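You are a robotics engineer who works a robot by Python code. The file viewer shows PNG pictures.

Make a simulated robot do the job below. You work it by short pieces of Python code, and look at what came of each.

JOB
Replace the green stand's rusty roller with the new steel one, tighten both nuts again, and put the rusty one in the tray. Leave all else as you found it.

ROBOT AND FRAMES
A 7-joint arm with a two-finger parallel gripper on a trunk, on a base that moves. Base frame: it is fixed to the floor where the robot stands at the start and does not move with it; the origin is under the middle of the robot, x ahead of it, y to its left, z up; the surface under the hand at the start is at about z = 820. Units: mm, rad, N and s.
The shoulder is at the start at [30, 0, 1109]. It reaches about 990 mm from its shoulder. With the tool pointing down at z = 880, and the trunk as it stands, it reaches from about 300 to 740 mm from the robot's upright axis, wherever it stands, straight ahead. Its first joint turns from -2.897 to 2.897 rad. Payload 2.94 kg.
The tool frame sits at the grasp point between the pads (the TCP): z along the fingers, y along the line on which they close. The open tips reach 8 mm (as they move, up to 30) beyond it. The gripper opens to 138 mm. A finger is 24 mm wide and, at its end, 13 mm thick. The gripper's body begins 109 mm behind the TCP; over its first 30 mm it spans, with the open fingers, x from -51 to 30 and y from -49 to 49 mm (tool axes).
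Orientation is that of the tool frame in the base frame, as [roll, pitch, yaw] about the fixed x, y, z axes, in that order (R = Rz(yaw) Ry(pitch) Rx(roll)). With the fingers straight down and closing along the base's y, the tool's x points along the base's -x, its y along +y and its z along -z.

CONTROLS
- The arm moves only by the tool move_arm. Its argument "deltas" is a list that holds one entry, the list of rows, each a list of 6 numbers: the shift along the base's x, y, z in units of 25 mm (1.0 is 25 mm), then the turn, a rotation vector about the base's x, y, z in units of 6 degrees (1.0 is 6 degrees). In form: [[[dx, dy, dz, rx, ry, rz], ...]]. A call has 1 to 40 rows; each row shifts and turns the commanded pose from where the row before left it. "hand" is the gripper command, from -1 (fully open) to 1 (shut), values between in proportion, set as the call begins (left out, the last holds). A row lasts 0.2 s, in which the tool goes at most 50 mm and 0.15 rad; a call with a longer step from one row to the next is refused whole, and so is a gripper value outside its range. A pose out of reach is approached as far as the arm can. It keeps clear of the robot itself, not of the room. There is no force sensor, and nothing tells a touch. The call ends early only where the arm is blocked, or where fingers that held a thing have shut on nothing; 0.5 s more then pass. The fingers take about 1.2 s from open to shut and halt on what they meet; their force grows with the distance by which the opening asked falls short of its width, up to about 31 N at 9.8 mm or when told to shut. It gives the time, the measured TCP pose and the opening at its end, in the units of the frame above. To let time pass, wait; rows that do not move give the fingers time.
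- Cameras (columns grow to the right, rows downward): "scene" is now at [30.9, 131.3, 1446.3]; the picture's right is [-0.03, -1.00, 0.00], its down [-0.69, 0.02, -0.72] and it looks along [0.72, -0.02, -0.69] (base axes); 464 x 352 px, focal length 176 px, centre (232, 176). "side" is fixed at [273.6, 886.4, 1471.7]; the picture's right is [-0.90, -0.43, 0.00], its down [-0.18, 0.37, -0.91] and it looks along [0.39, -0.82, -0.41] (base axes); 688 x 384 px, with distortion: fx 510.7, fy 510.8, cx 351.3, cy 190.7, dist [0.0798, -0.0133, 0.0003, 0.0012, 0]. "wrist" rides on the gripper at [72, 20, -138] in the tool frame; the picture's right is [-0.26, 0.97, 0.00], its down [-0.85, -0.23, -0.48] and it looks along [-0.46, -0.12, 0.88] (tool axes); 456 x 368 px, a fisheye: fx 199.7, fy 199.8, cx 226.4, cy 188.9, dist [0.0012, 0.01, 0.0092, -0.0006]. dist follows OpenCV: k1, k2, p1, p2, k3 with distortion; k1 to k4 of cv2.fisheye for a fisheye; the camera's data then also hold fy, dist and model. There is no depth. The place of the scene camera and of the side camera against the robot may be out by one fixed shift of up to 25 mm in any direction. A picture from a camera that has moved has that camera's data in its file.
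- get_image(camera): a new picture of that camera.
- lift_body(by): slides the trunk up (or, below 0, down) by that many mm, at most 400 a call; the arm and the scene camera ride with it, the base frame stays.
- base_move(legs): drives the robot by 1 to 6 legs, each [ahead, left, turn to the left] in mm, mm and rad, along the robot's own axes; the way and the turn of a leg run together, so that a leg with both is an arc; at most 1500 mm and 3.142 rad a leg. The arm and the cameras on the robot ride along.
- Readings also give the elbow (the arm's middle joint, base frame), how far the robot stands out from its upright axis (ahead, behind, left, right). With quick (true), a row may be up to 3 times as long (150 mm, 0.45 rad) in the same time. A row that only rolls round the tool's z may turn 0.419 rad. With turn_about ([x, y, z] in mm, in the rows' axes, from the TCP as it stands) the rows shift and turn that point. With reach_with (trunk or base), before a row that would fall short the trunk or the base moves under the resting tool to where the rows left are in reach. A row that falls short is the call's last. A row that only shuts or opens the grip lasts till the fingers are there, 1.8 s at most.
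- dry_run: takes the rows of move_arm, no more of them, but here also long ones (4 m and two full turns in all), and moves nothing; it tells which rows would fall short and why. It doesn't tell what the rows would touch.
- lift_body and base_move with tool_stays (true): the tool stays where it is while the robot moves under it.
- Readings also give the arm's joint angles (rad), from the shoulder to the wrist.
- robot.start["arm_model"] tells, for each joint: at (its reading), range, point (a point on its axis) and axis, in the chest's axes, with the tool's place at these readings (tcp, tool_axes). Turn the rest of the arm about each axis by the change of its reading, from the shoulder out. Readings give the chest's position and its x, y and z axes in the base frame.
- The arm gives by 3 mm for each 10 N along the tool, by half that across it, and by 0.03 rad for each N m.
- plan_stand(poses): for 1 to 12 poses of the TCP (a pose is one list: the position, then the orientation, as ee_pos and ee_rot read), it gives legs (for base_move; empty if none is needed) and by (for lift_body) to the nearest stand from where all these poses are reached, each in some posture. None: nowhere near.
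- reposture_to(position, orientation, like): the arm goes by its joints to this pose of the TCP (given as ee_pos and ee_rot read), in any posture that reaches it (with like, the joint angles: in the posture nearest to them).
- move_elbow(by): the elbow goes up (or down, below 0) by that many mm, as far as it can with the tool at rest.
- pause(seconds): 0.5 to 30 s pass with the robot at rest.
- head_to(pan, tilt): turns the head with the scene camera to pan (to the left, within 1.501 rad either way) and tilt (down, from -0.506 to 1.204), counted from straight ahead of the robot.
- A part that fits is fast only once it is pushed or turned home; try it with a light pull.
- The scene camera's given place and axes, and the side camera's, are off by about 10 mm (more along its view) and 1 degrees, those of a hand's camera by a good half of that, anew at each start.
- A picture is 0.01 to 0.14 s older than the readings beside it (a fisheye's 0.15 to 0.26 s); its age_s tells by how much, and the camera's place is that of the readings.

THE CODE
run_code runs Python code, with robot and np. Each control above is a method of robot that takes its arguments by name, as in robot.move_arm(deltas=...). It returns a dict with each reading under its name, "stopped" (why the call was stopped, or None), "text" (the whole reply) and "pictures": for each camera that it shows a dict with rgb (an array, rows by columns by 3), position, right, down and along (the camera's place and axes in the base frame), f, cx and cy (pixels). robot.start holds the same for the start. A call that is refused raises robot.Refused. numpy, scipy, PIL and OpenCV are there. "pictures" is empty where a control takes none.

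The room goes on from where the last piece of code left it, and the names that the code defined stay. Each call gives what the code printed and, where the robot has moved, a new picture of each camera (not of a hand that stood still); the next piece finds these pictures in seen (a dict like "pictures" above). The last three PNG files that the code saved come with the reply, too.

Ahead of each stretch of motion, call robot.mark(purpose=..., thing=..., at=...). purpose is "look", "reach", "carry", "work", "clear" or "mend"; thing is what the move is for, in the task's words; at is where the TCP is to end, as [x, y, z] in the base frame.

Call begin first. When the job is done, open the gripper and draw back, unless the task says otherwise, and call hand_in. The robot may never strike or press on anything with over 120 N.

Request:
begin()

```text
The code runs in /workdir/runs/start0.
time: 0.0
ee_pos: [433.3, 21.9, 1052.6]
ee_rot: [3.142, 0.001, -3.14]
opening: 138.0
joint angles: [0.007, 0.126, 0.065, 1.946, -0.009, 1.07, 0.061]
elbow: [106.8, 2.8, 1459.4]
trunk travel left (down, up): [-329.0, 125.0]
robot x, y, heading: [-2.0, 0.6, 0.004]
stands out: [483.0, 283.0, 283.0, 283.0]
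chest position: [-0.6, -0.7, 1109.4]
chest axes: [[1.0, 0.0, 0.0], [0.0, 1.0, 0.0], [0.0, 0.0, 1.0]]
head pan, tilt: [-0.033, 0.766]
at 0 s; pictures: scene, wrist, side
```

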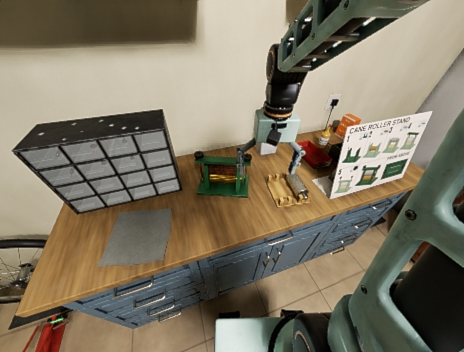

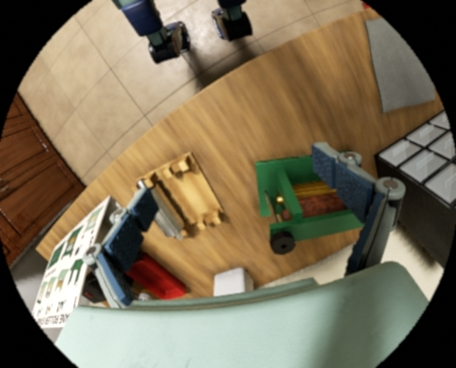

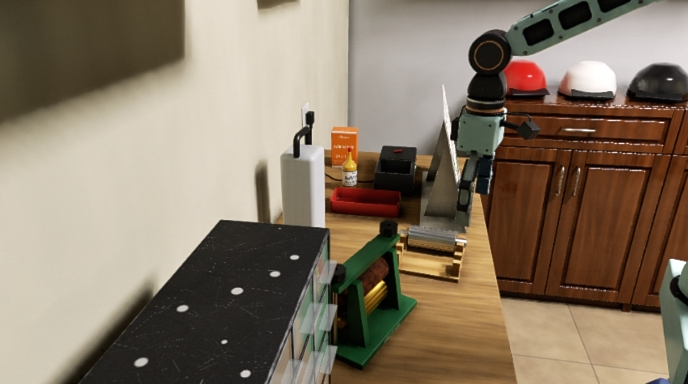

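```python
from PIL import Image
import cv2, json
print(robot.start.keys())
print(robot.start['arm_model'])
for k,p in robot.start['pictures'].items():
    print(k,{a:b for a,b in p.items() if a!='rgb'})
def crop(p,box,s,name):
    im=Image.fromarray(p['rgb'] if isinstance(p,dict) else p).crop(box)
    im=im.resize((int(im.width*s),int(im.height*s)),Image.BICUBIC); im.save(name)
P=robot.start['pictures']
crop(P['scene'],(170,110,330,220),8,'a.png')
crop(P['scene'],(320,100,440,210),9,'b.png')
crop(P['side'],(300,170,500,384),5,'c.png')
```

```text
dict_keys(['stopped', 'text', 'time', 'ee_pos', 'ee_rot', 'opening', 'joint angles', 'elbow', 'trunk travel left (down, up)', 'robot x, y, heading', 'stands out', 'chest position', 'chest axes', 'head pan, tilt', 'pictures', 'arm_model'])
{'at': [0.00768, 0.12601, 0.06528, 1.94569, -0.00942, 1.07024, 0.06178], 'range': [[-2.86234, 2.86234], [-1.46608, 2.05949], [-2.56563, 2.56563], [0.03491, 2.56563], [-2.86234, 2.86234], [-2.00713, 2.00713], [-3.00197, 3.00197]], 'point': [[30.0, 0.0, -140.0], [30.0, 0.0, 0.0], [43.6, -0.1, 107.1], [109.1, 1.6, 352.9], [223.6, 8.4, 329.1], [432.0, 21.3, 214.9], [432.0, 21.3, 144.9]], 'axis': [[0.0, 0.0, -1.0], [0.0076, 1.0, 0.0], [0.1257, -0.001, 0.9921], [-0.0572, 0.9983, 0.0082], [0.8756, 0.0541, -0.48], [-0.0617, 0.9981, 0.0], [0.0, 0.0, -1.0]], 'slides': [False, False, False, False, False, False, False], 'tcp': [432.0, 21.3, -57.1], 'tool_axes': [[-1.0, 0.0, 0.0], [0.0, 1.0, 0.0], [0.0, 0.0, -1.0]]}
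scene {'position': array([  30.9,  131.3, 1446.3]), 'right': array([-0.0331, -0.9995,  0.    ]), 'down': array([-0.6935,  0.023 , -0.7201]), 'along': array([ 0.7197, -0.0238, -0.6938]), 'f': 176.5, 'cx': 232.0, 'cy': 176.0, 'age_s': 0.039}
wrist {'position': array([ 359.2,   40.8, 1189.5]), 'right': array([ 0.2625,  0.965 , -0.0012]), 'down': array([ 0.8494, -0.2305,  0.4748]), 'along': array([ 0.4578, -0.1257, -0.8801]), 'f': 199.7, 'cx': 226.4, 'cy': 188.9, 'fy': 199.8, 'dist': array([ 0.0012,  0.01  ,  0.0092, -0.0006]), 'model': 'fisheye', 'age_s': 0.195}
side {'position': array([ 273.6,  886.4, 1471.7]), 'right': array([-0.9029, -0.4298,  0.    ]), 'down': array([-0.1774,  0.3727, -0.9109]), 'along': array([ 0.3915, -0.8225, -0.4127]), 'f': 510.7, 'cx': 351.3, 'cy': 190.7, 'fy': 510.8, 'dist': array([ 0.0798, -0.0133,  0.0003,  0.0012,  0.    ]), 'model': 'radial', 'age_s': 0.046}
at 0 s; pictures: a.png, b.png, c.png
```

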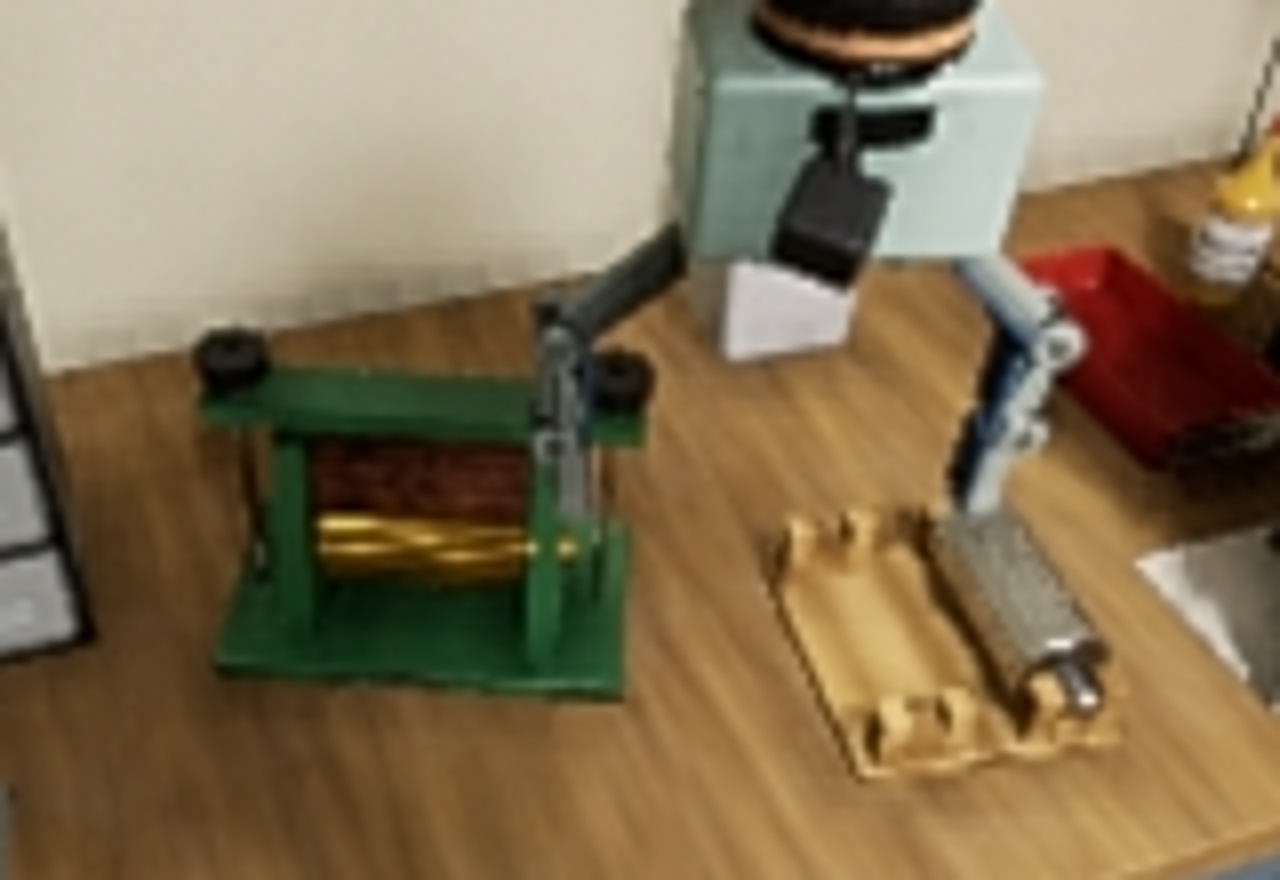

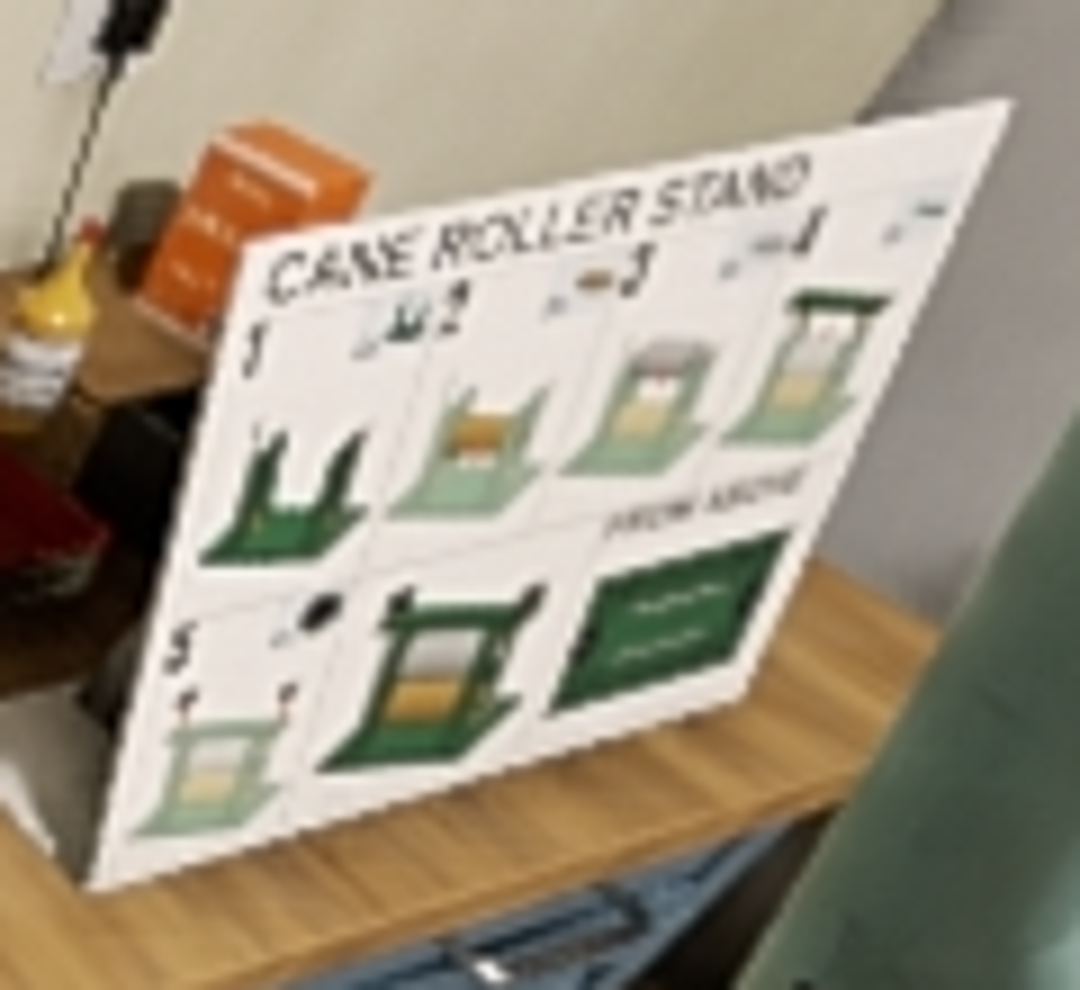

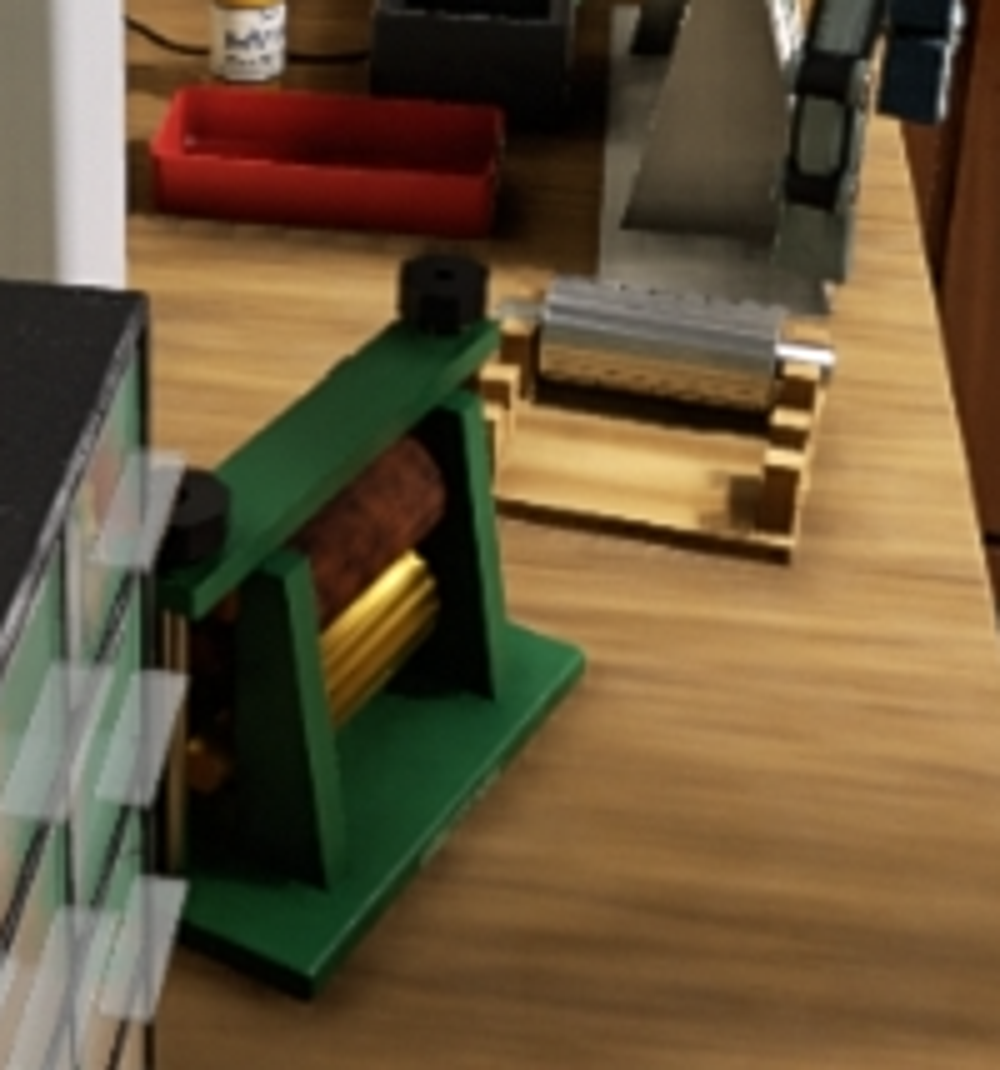

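```python
from scipy.spatial.transform import Rotation as Rot
from scipy.optimize import least_squares
def Kof(p): return np.array([[p['f'],0,p['cx']],[0,p.get('fy',p['f']),p['cy']],[0,0,1.]])
def Rof(p): return np.array([p['right'],p['down'],p['along']]).T
def ray(p,uv):
    uv=np.array(uv,float).reshape(-1,1,2)
    if p.get('model')=='fisheye': n=cv2.fisheye.undistortPoints(uv,Kof(p),np.array(p['dist'],float))
    elif 'dist' in p: n=cv2.undistortPoints(uv,Kof(p),np.array(p['dist'],float))
    else: n=cv2.undistortPoints(uv,Kof(p),None)
    n=n.reshape(-1,2); d=np.c_[n,np.ones(len(n))]@Rof(p).T
    d/=np.linalg.norm(d,axis=1)[:,None]
    return d if len(d)>1 else d[0]
def proj(p,X):
    X=np.array(X,float).reshape(-1,3); c=(X-p['position'])@Rof(p)
    if p.get('model')=='fisheye':
        r=np.hypot(c[:,0],c[:,1]); th=np.arctan2(r,c[:,2]); k=p['dist']
        td=th*(1+k[0]*th**2+k[1]*th**4+k[2]*th**6+k[3]*th**8)
        u=np.c_[p['f']*td*c[:,0]/np.maximum(r,1e-9)+p['cx'],p['fy']*td*c[:,1]/np.maximum(r,1e-9)+p['cy']]
    else:
        u=cv2.projectPoints(c,np.zeros(3),np.zeros(3),Kof(p),np.array(p['dist'],float) if 'dist' in p else None)[0].reshape(-1,2)
    return u if len(u)>1 else u[0]
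def onz(p,uv,z):
    d=ray(p,uv); return p['position']+d*((z-p['position'][2])/d[2])
def tri(obs):
    A=np.zeros((3,3));b=np.zeros(3)
    for p,uv in obs:
        d=ray(p,uv);M=np.eye(3)-np.outer(d,d);A+=M;b+=M@p['position']
    X=np.linalg.solve(A,b)
    return X,[np.round(proj(p,X)-uv,1) for p,uv in obs]
def avg(cam,n=8):
    ps=[robot.get_image(camera=cam)['pictures'][cam] for i in range(n)]
    p=dict(ps[-1]); a=np.array([q['rgb'] for q in ps],float); 
    p['rgb']=np.clip(a.mean(0)+.5,0,255).astype(np.uint8); p['fl']=a.mean(0); p['sd']=a.std(0).mean()
    return p
np.set_printoptions(precision=2,suppress=True,linewidth=150)
W0=avg('wrist');S0=avg('scene');D0=avg('side')
print(W0['sd'],S0['sd'],D0['sd'])
r=robot.get_image(camera='wrist');print(r['text'])
crop(W0,(230,120,400,280),7,'a.png')
crop(W0,(110,130,260,310),6,'b.png')
crop(S0,(0,0,464,352),3,'c.png')
```

```text
3.9364710242961487 0.6890868629796174 0.7063978656439479
taken
at 0 s; pictures: a.png, b.png, c.png
```

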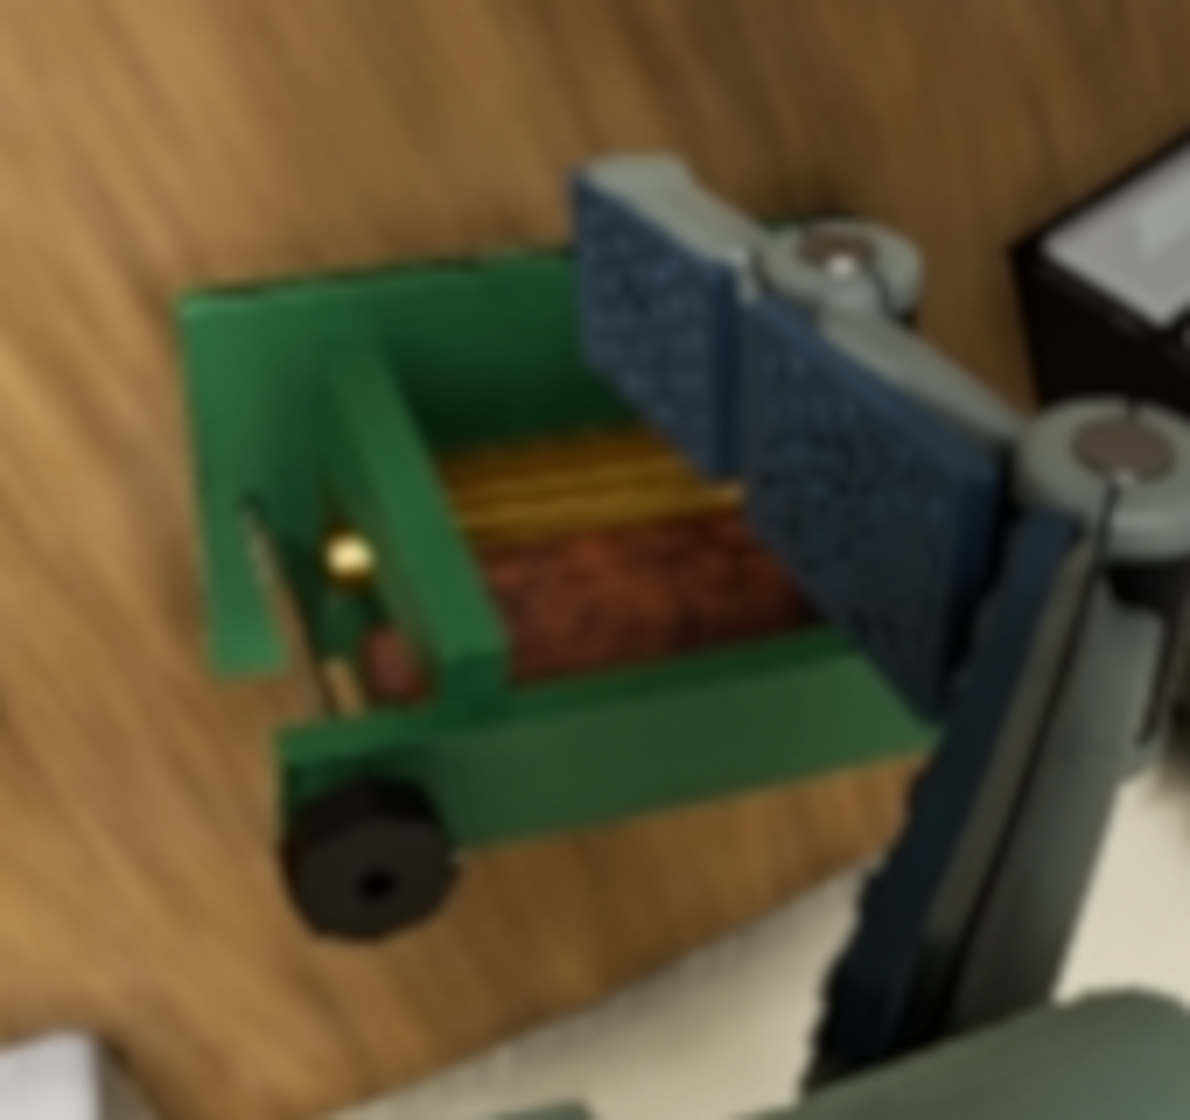

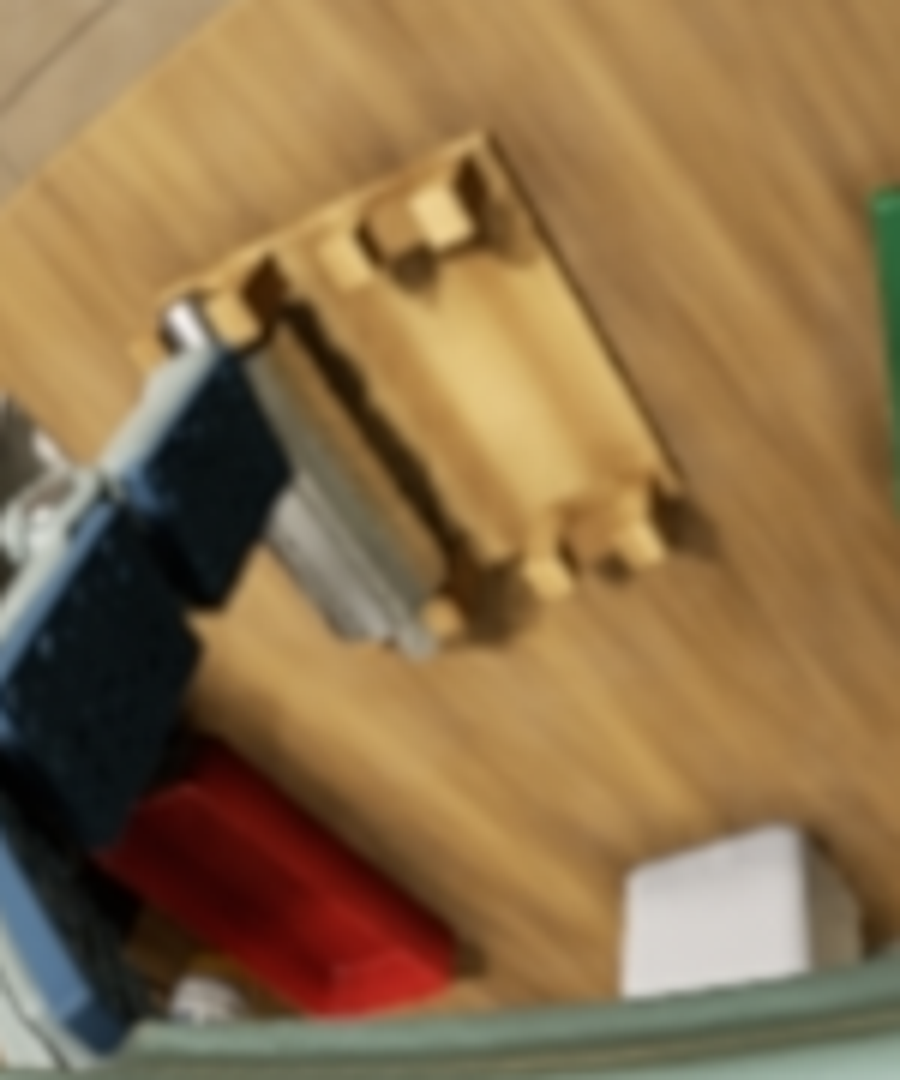

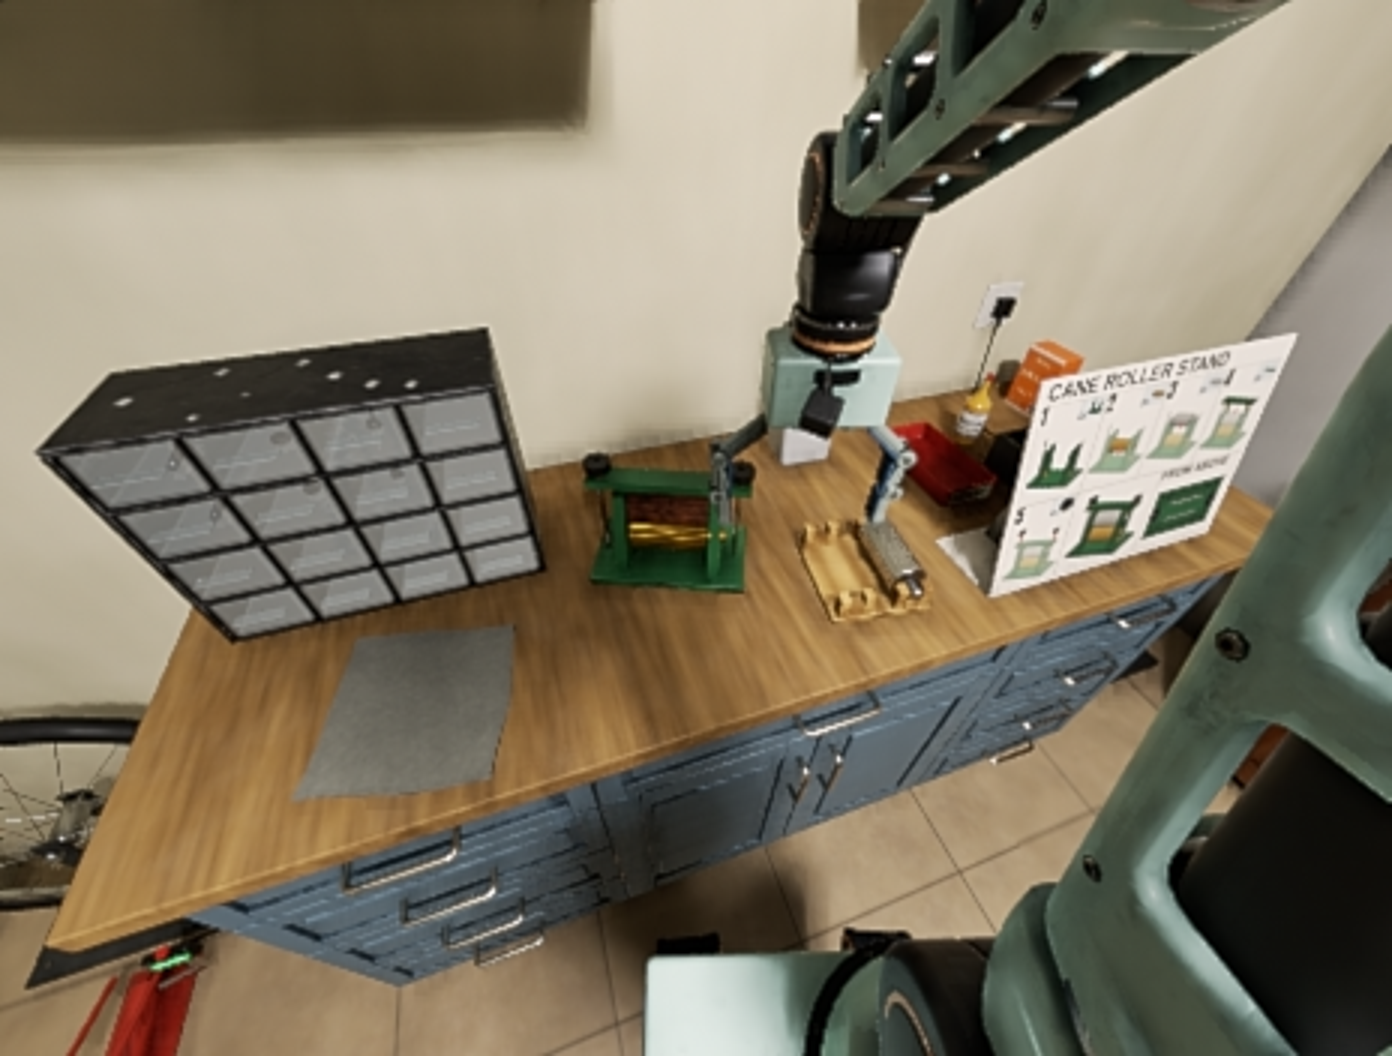

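```python
from PIL import ImageDraw
def grid(p,box,s,name,step=10,gamma=1.0,pts=None,lines=None):
    a=p.get('fl',p['rgb']).astype(np.float32)
    a=255*(np.clip(a,0,255)/255)**gamma
    x0,y0,x1,y1=box
    im=cv2.resize(a[y0:y1,x0:x1],None,fx=s,fy=s,interpolation=cv2.INTER_CUBIC)
    im=Image.fromarray(np.clip(im,0,255).astype(np.uint8)); d=ImageDraw.Draw(im)
    f=lambda u,v:((u-x0+.5)*s,(v-y0+.5)*s)
    for u in range(-(-x0//step)*step,x1,step):
        X,_=f(u,0); d.line([X,0,X,8],fill=(255,255,0)); d.text((X+2,8),str(u),fill=(255,255,0))
        for v in range(-(-y0//step)*step,y1,step):
            X,Y=f(u,v); d.ellipse([X-1,Y-1,X+1,Y+1],fill=(0,255,255))
    for v in range(-(-y0//step)*step,y1,step):
        _,Y=f(0,v); d.line([0,Y,8,Y],fill=(255,255,0)); d.text((10,Y-5),str(v),fill=(255,255,0))
    if pts is not None:
        for u,v in np.array(proj(p,pts)).reshape(-1,2):
            X,Y=f(u,v); d.line([X-5,Y,X+5,Y],fill=(255,0,255)); d.line([X,Y-5,X,Y+5],fill=(255,0,255))
    if lines is not None:
        for L in lines:
            L=np.array(L,float); Q=np.concatenate([np.linspace(L[i],L[i+1],6) for i in range(len(L)-1)])
            d.line([f(u,v) for u,v in proj(p,Q)],fill=(255,0,255))
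    im.save(name)
grid(S0,(188,142,260,204),16,'a.png',gamma=.6)
grid(D0,(325,212,425,376),8,'b.png',gamma=.6)
grid(W0,(245,140,375,265),9,'c.png',gamma=.6)
```

```text
at 0 s; pictures: a.png, b.png, c.png
```

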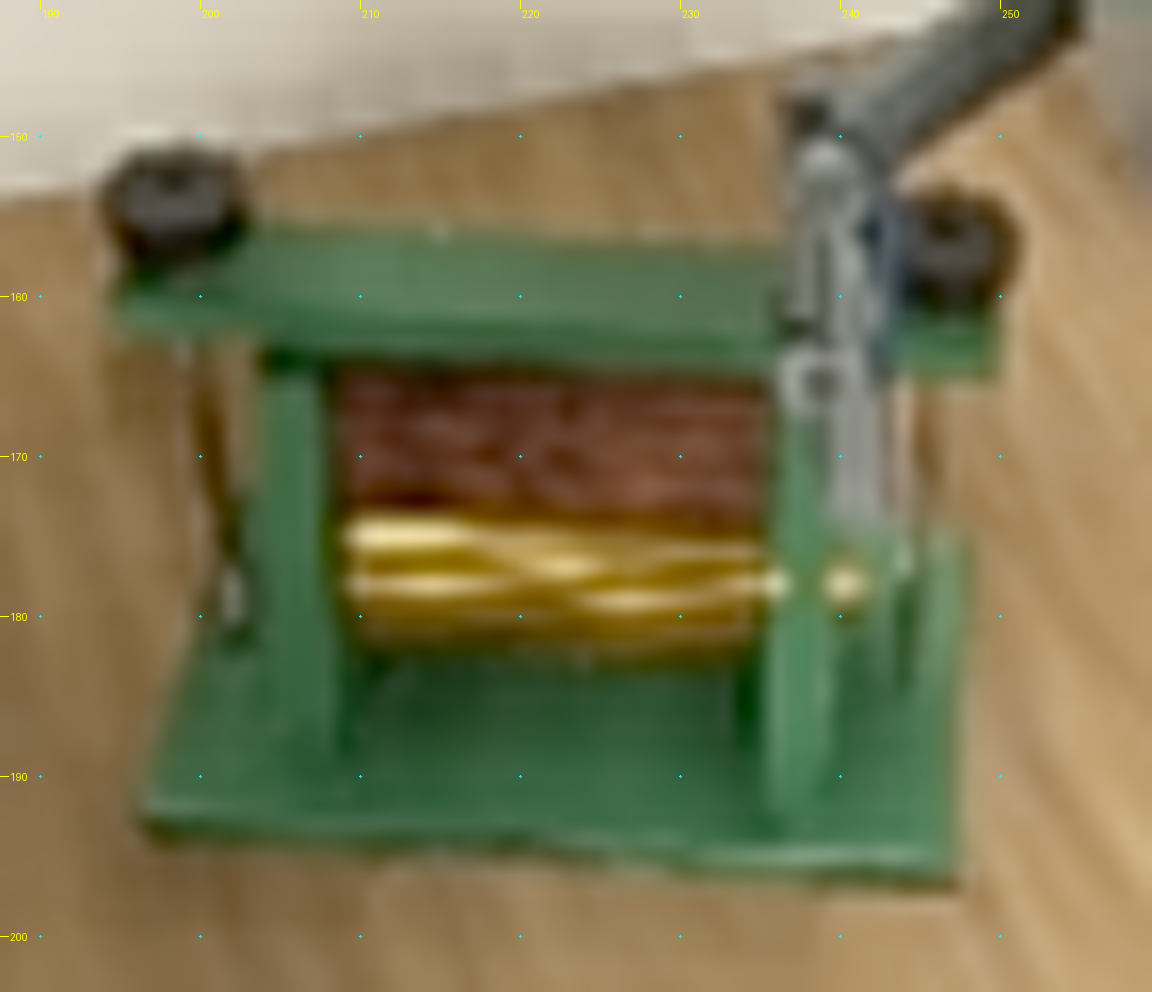

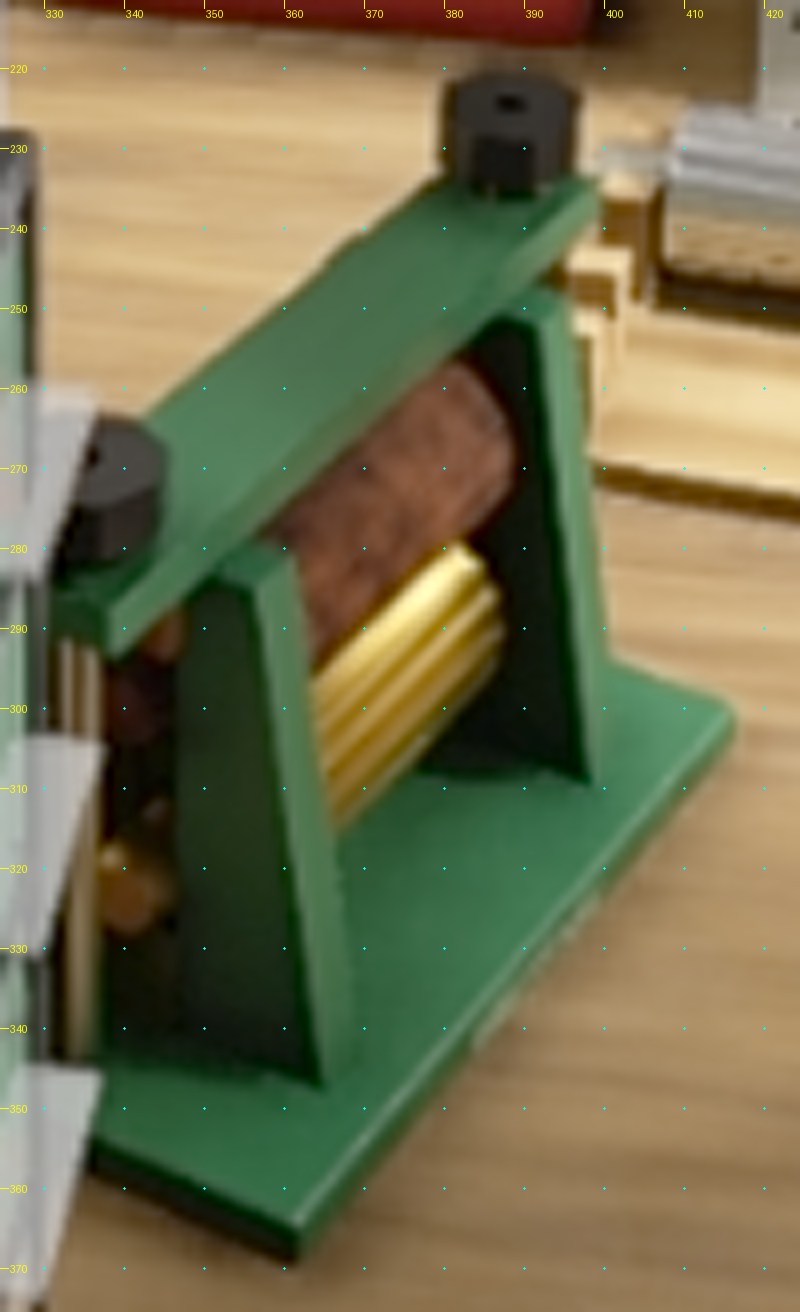

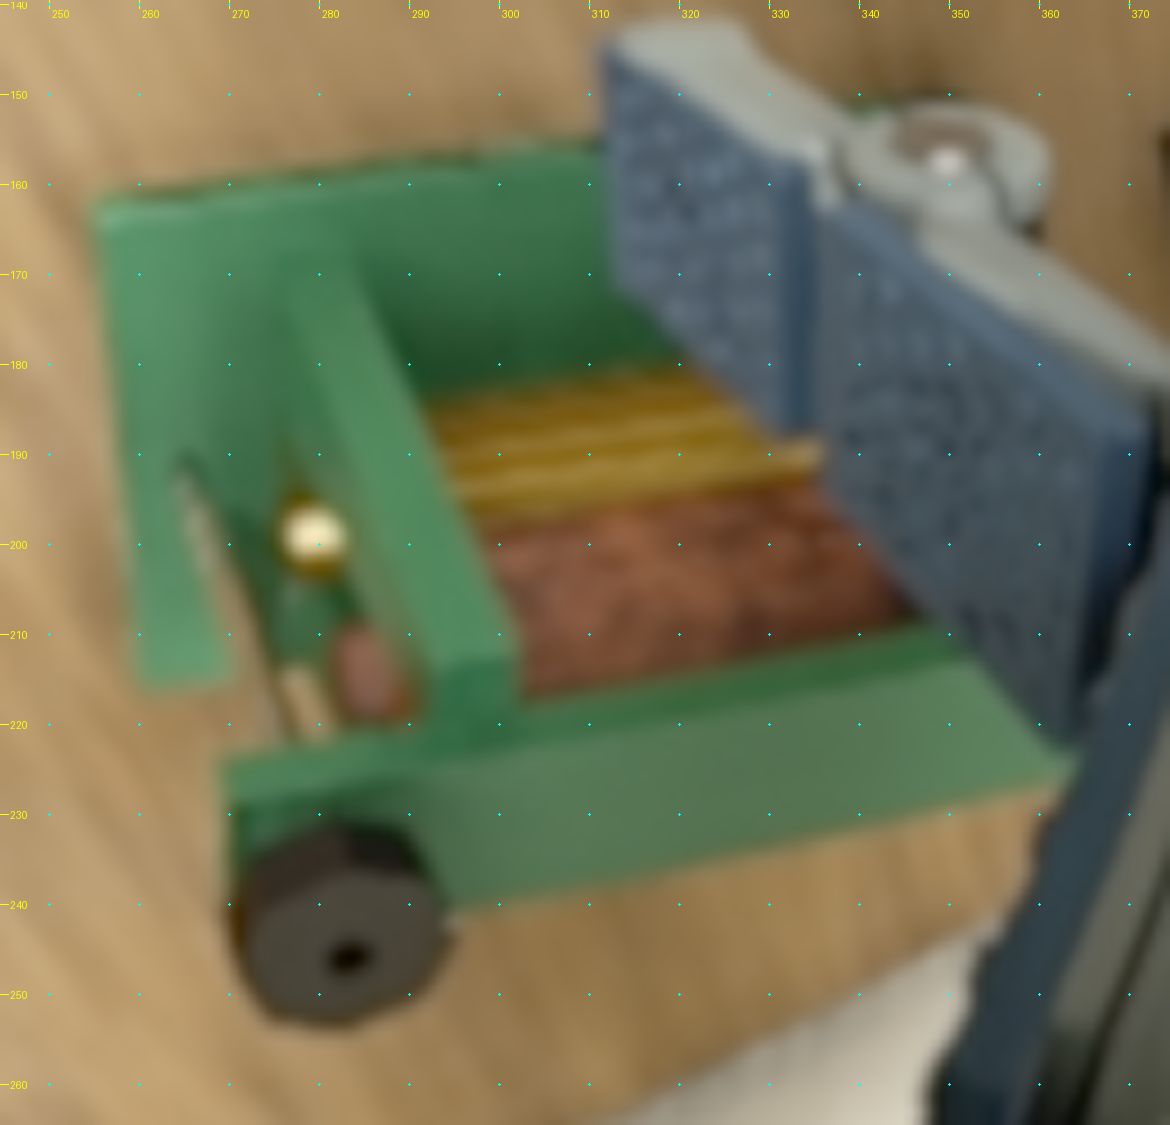

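```python
obs0={
'nutR':dict(S=(246.6,155.6),D=(388.2,224.3),W=(283.2,245.8)),
'nutL':dict(S=(198.2,153.0),D=(335.6,268.3)),
'baseFR':dict(S=(247.2,195.3),D=(416.3,299.5),W=(255.0,163.0)),
'baseFL':dict(S=(196.2,191.8),D=(361.8,364.2)),
'baseBR':dict(S=(248.2,175.2),W=(260,216.5)),
'barFR':dict(S=(249.8,162.8),D=(399.3,234),W=(269.5,229)),
'barFL':dict(S=(194.5,159.8),D=(337.6,287.5)),
}
C=dict(S=S0,D=D0,W=W0)
for k,o in obs0.items():
    print(k,*tri([(C[c],np.array(uv)) for c,uv in o.items()]))
    if len(o)==3:
        for pr in ['SD','SW','DW']: print('   ',pr,tri([(C[c],np.array(o[c])) for c in pr])[0])
grid(S0,(255,130,345,215),12,'a.png',gamma=.7)
grid(D0,(322,170,480,290),8,'b.png',gamma=.7)
grid(W0,(120,140,260,305),7,'c.png',gamma=.7)
```

```text
nutR [ 583.55   61.18 1003.3 ] [array([-1.7,  4. ]), array([ 1.6, -0.6]), array([-1.1, 12. ])]
    SD [ 592.92   55.62 1005.72]
    SW [ 495.79   61.53 1076.86]
    DW [579.69  65.18 996.42]
nutL [ 608.55  250.38 1013.09] [array([-0.4,  1.7]), array([-1.9, -4. ])]
baseFR [516.27  54.61 844.48] [array([-1.3,  2.5]), array([ 3.5, -0.8]), array([0.5, 8.1])]
    SD [528.25  48.69 839.77]
    SW [473.19  55.51 912.05]
    DW [513.23  57.46 838.58]
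baseFL [548.   273.93 850.73] [array([-0.2,  0.8]), array([-1.2, -2. ])]
baseBR [545.08  45.63 949.97] [array([0.7, 0.5]), array([2.1, 1. ])]
barFR [564.48  48.24 981.34] [array([-1.5,  4. ]), array([ 1.7, -1.2]), array([-0.4, 11.3])]
    SD [574.02  43.24 982.84]
    SW [ 471.36   52.69 1071.67]
    DW [560.88  51.42 973.75]
barFL [596.45 267.34 988.97] [array([-0.4,  1.6]), array([-1.9, -3.7])]
at 0 s; pictures: a.png, b.png, c.png
```

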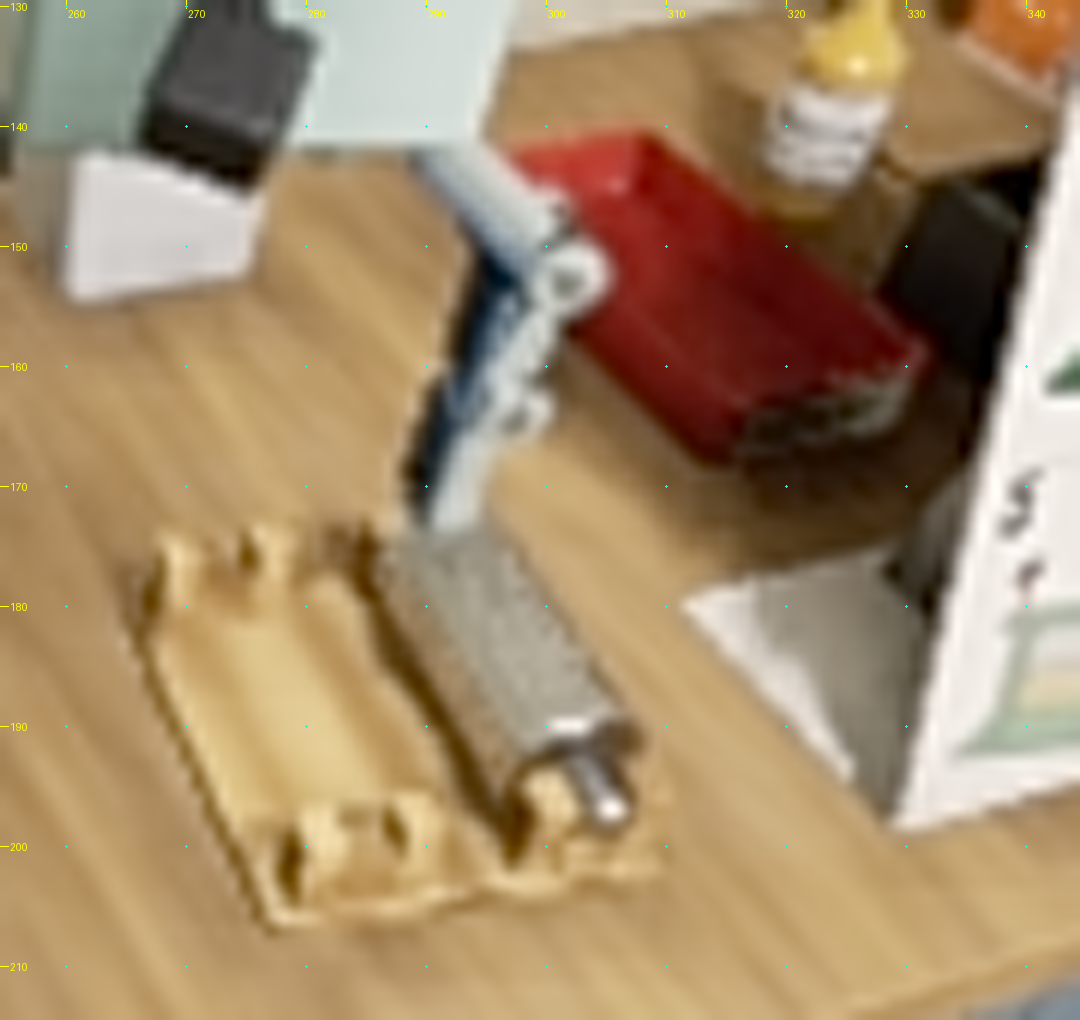

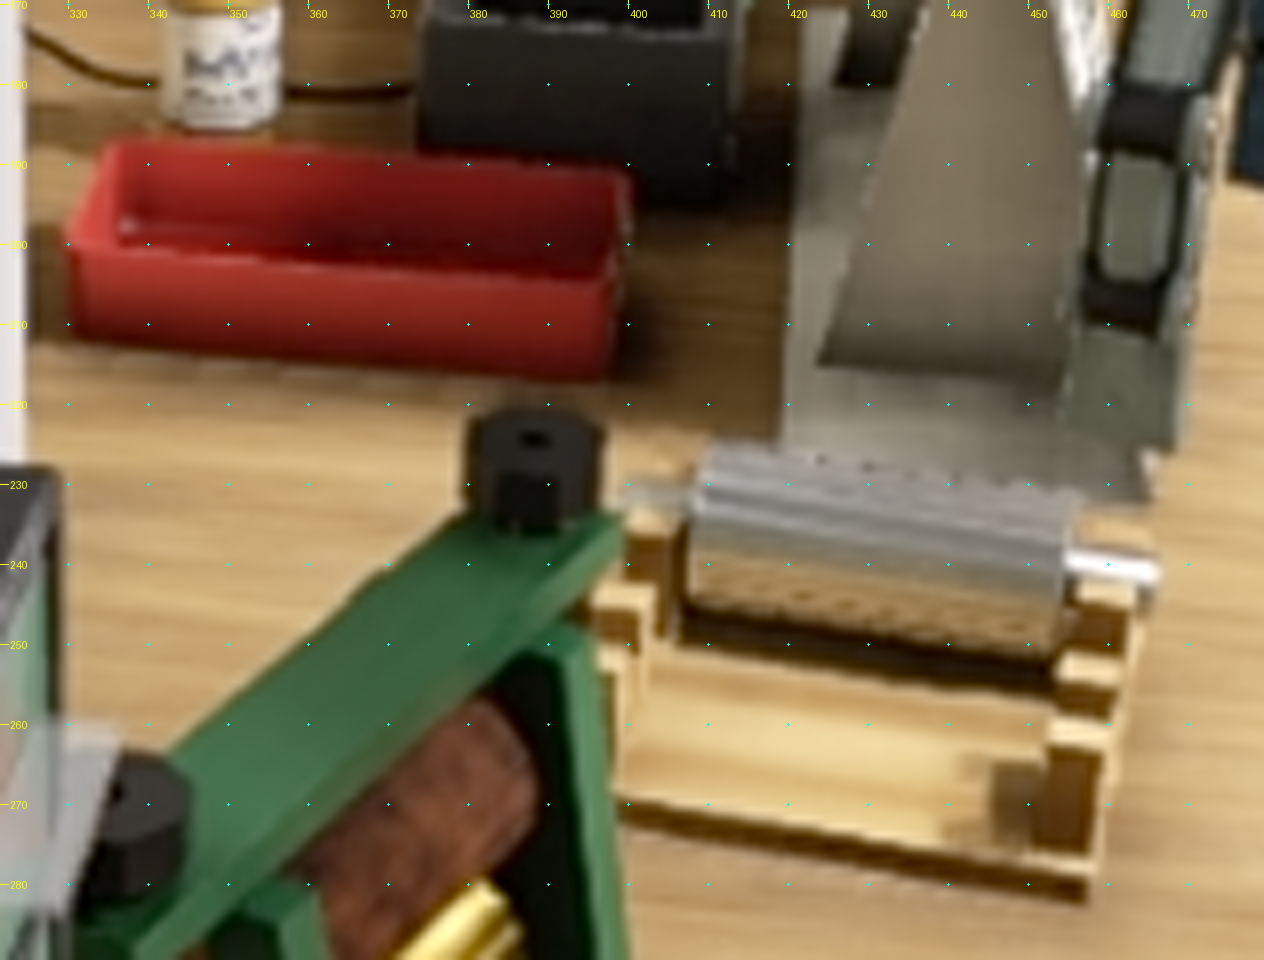

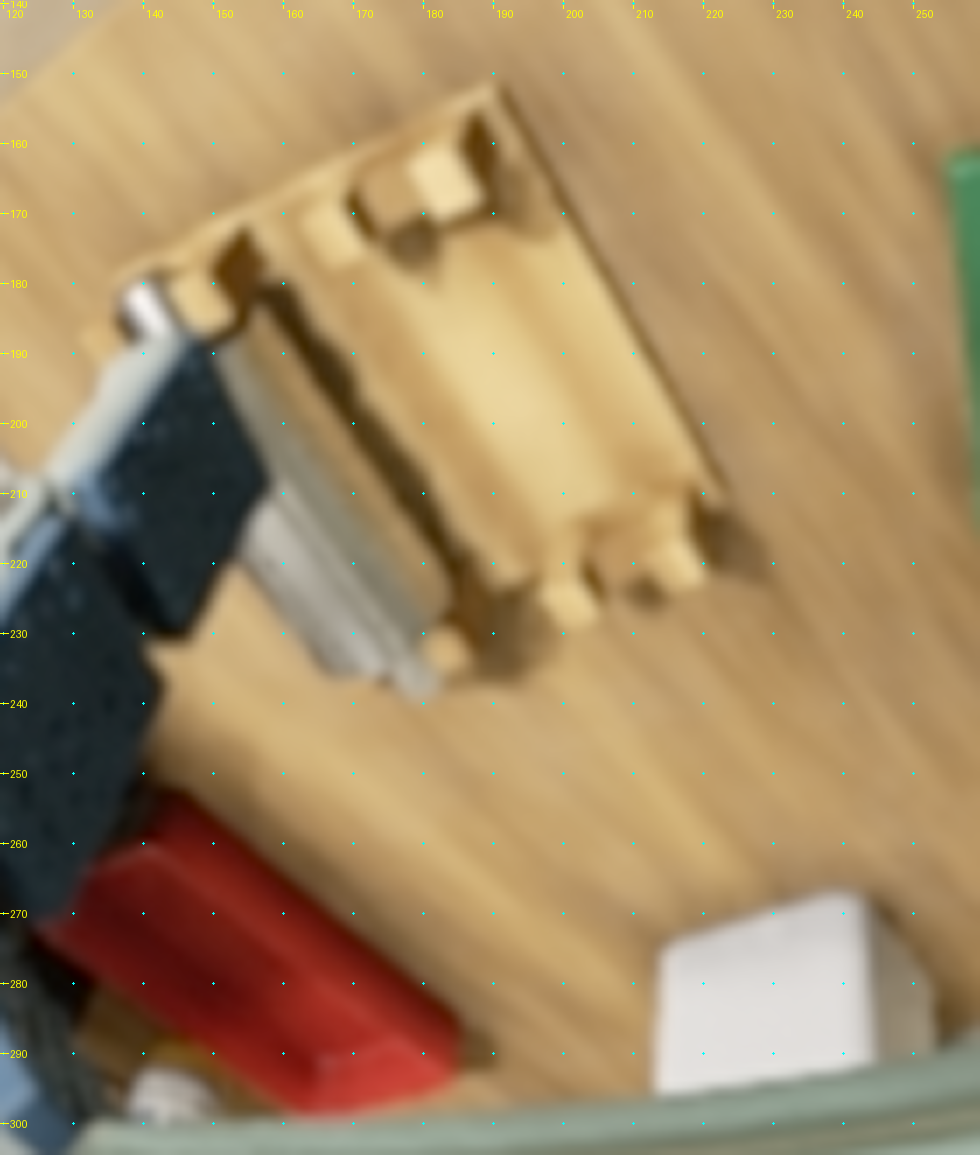

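```python
grid(D0,(435,90,555,240),8,'a.png',gamma=.7)
grid(D0,(170,110,350,384),4,'b.png',gamma=.7)
grid(W0,(0,0,456,368),3,'c.png',step=20,gamma=.7)
```

```text
at 0 s; pictures: a.png, b.png, c.png
```

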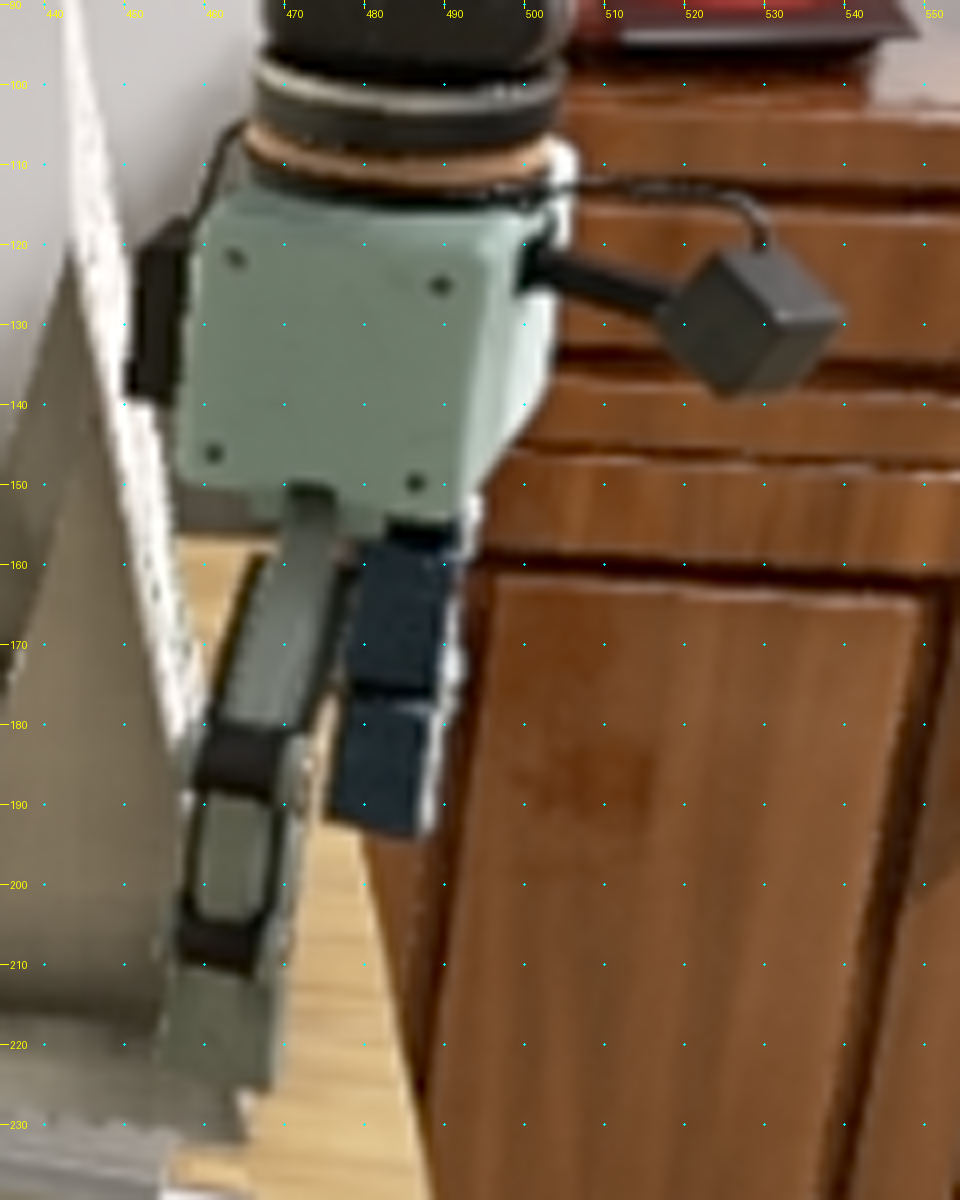

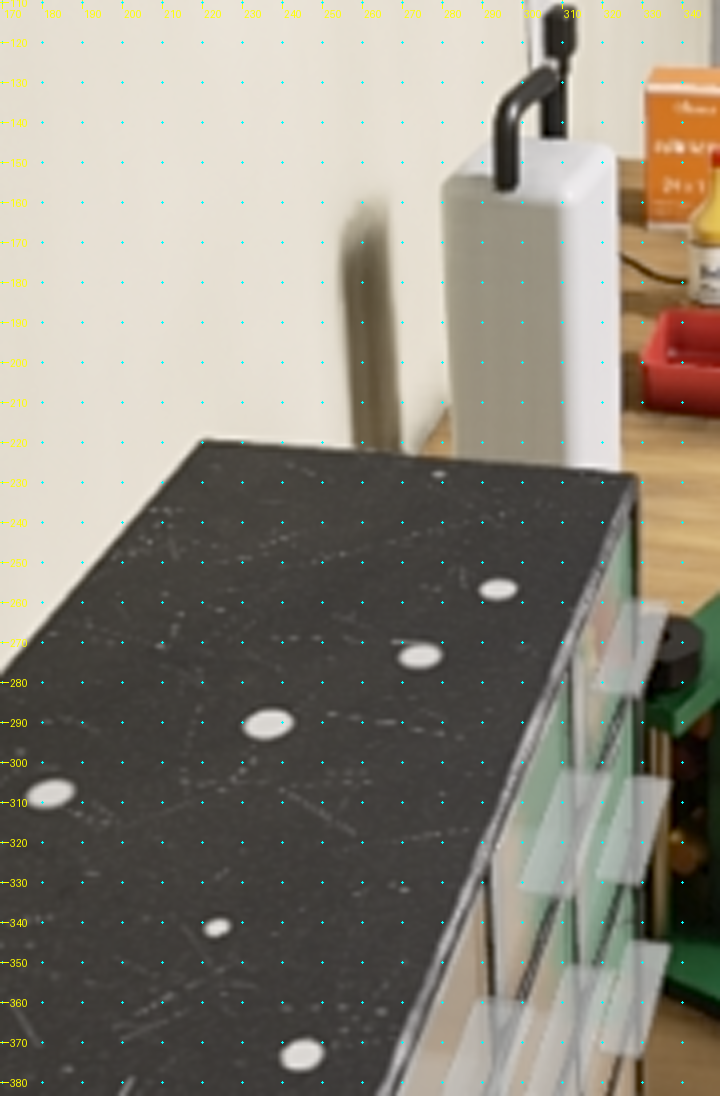

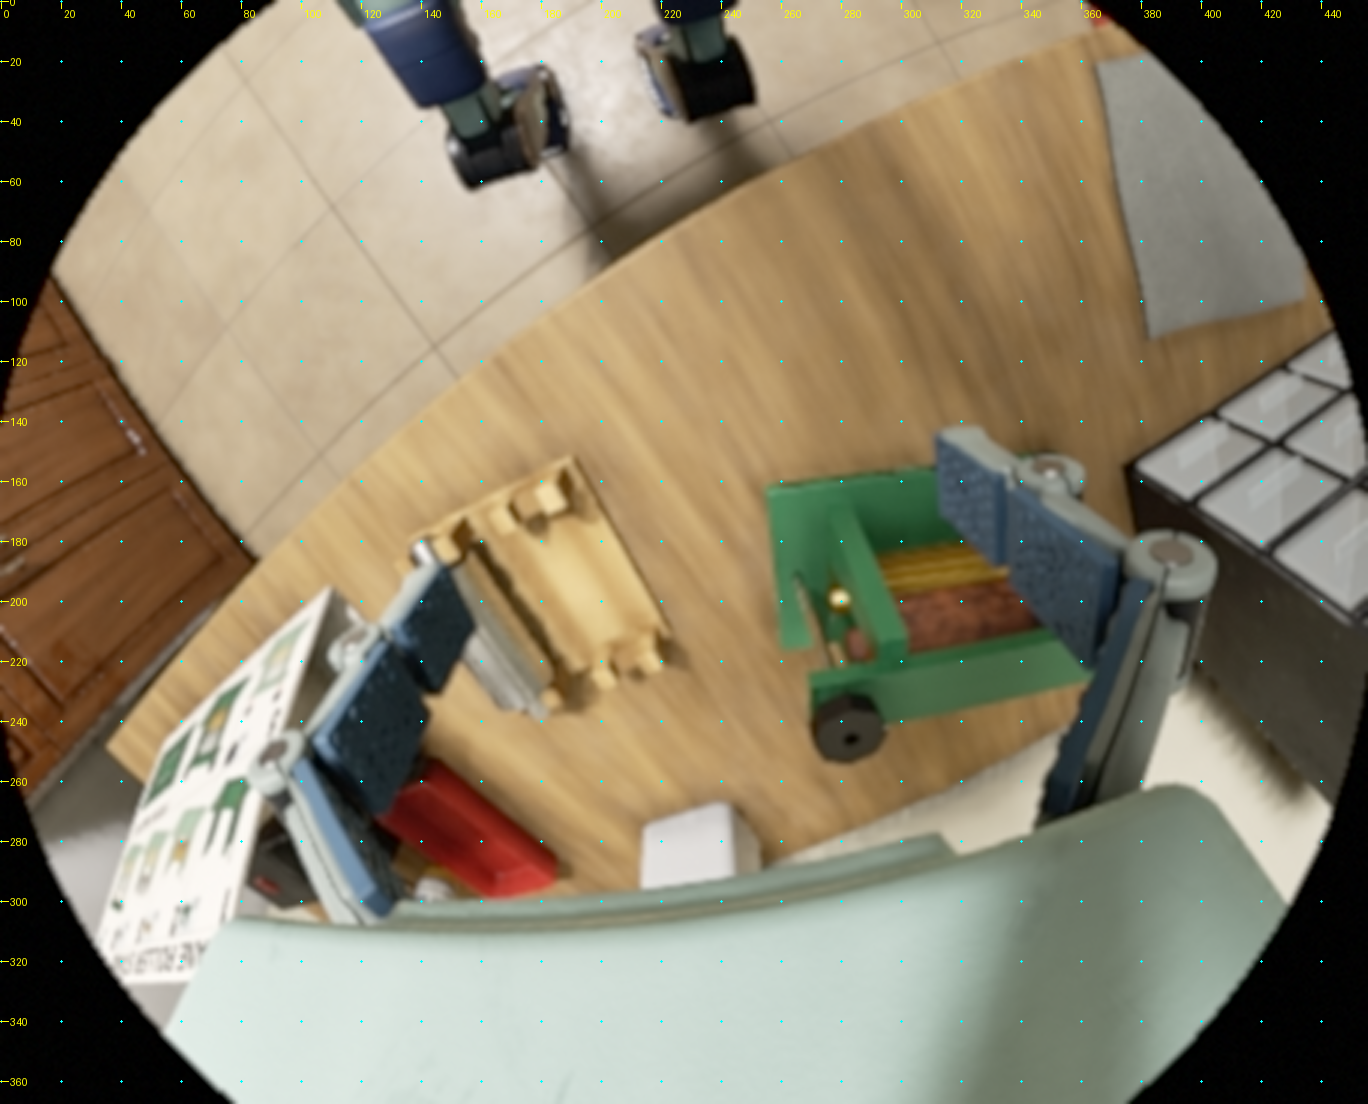

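```python
grid(S0,(90,100,210,275),7,'a.png',gamma=.7)
grid(S0,(228,90,320,185),11,'b.png',gamma=.7)
grid(W0,(340,0,456,240),5,'c.png',gamma=.6)
```

```text
at 0 s; pictures: a.png, b.png, c.png
```

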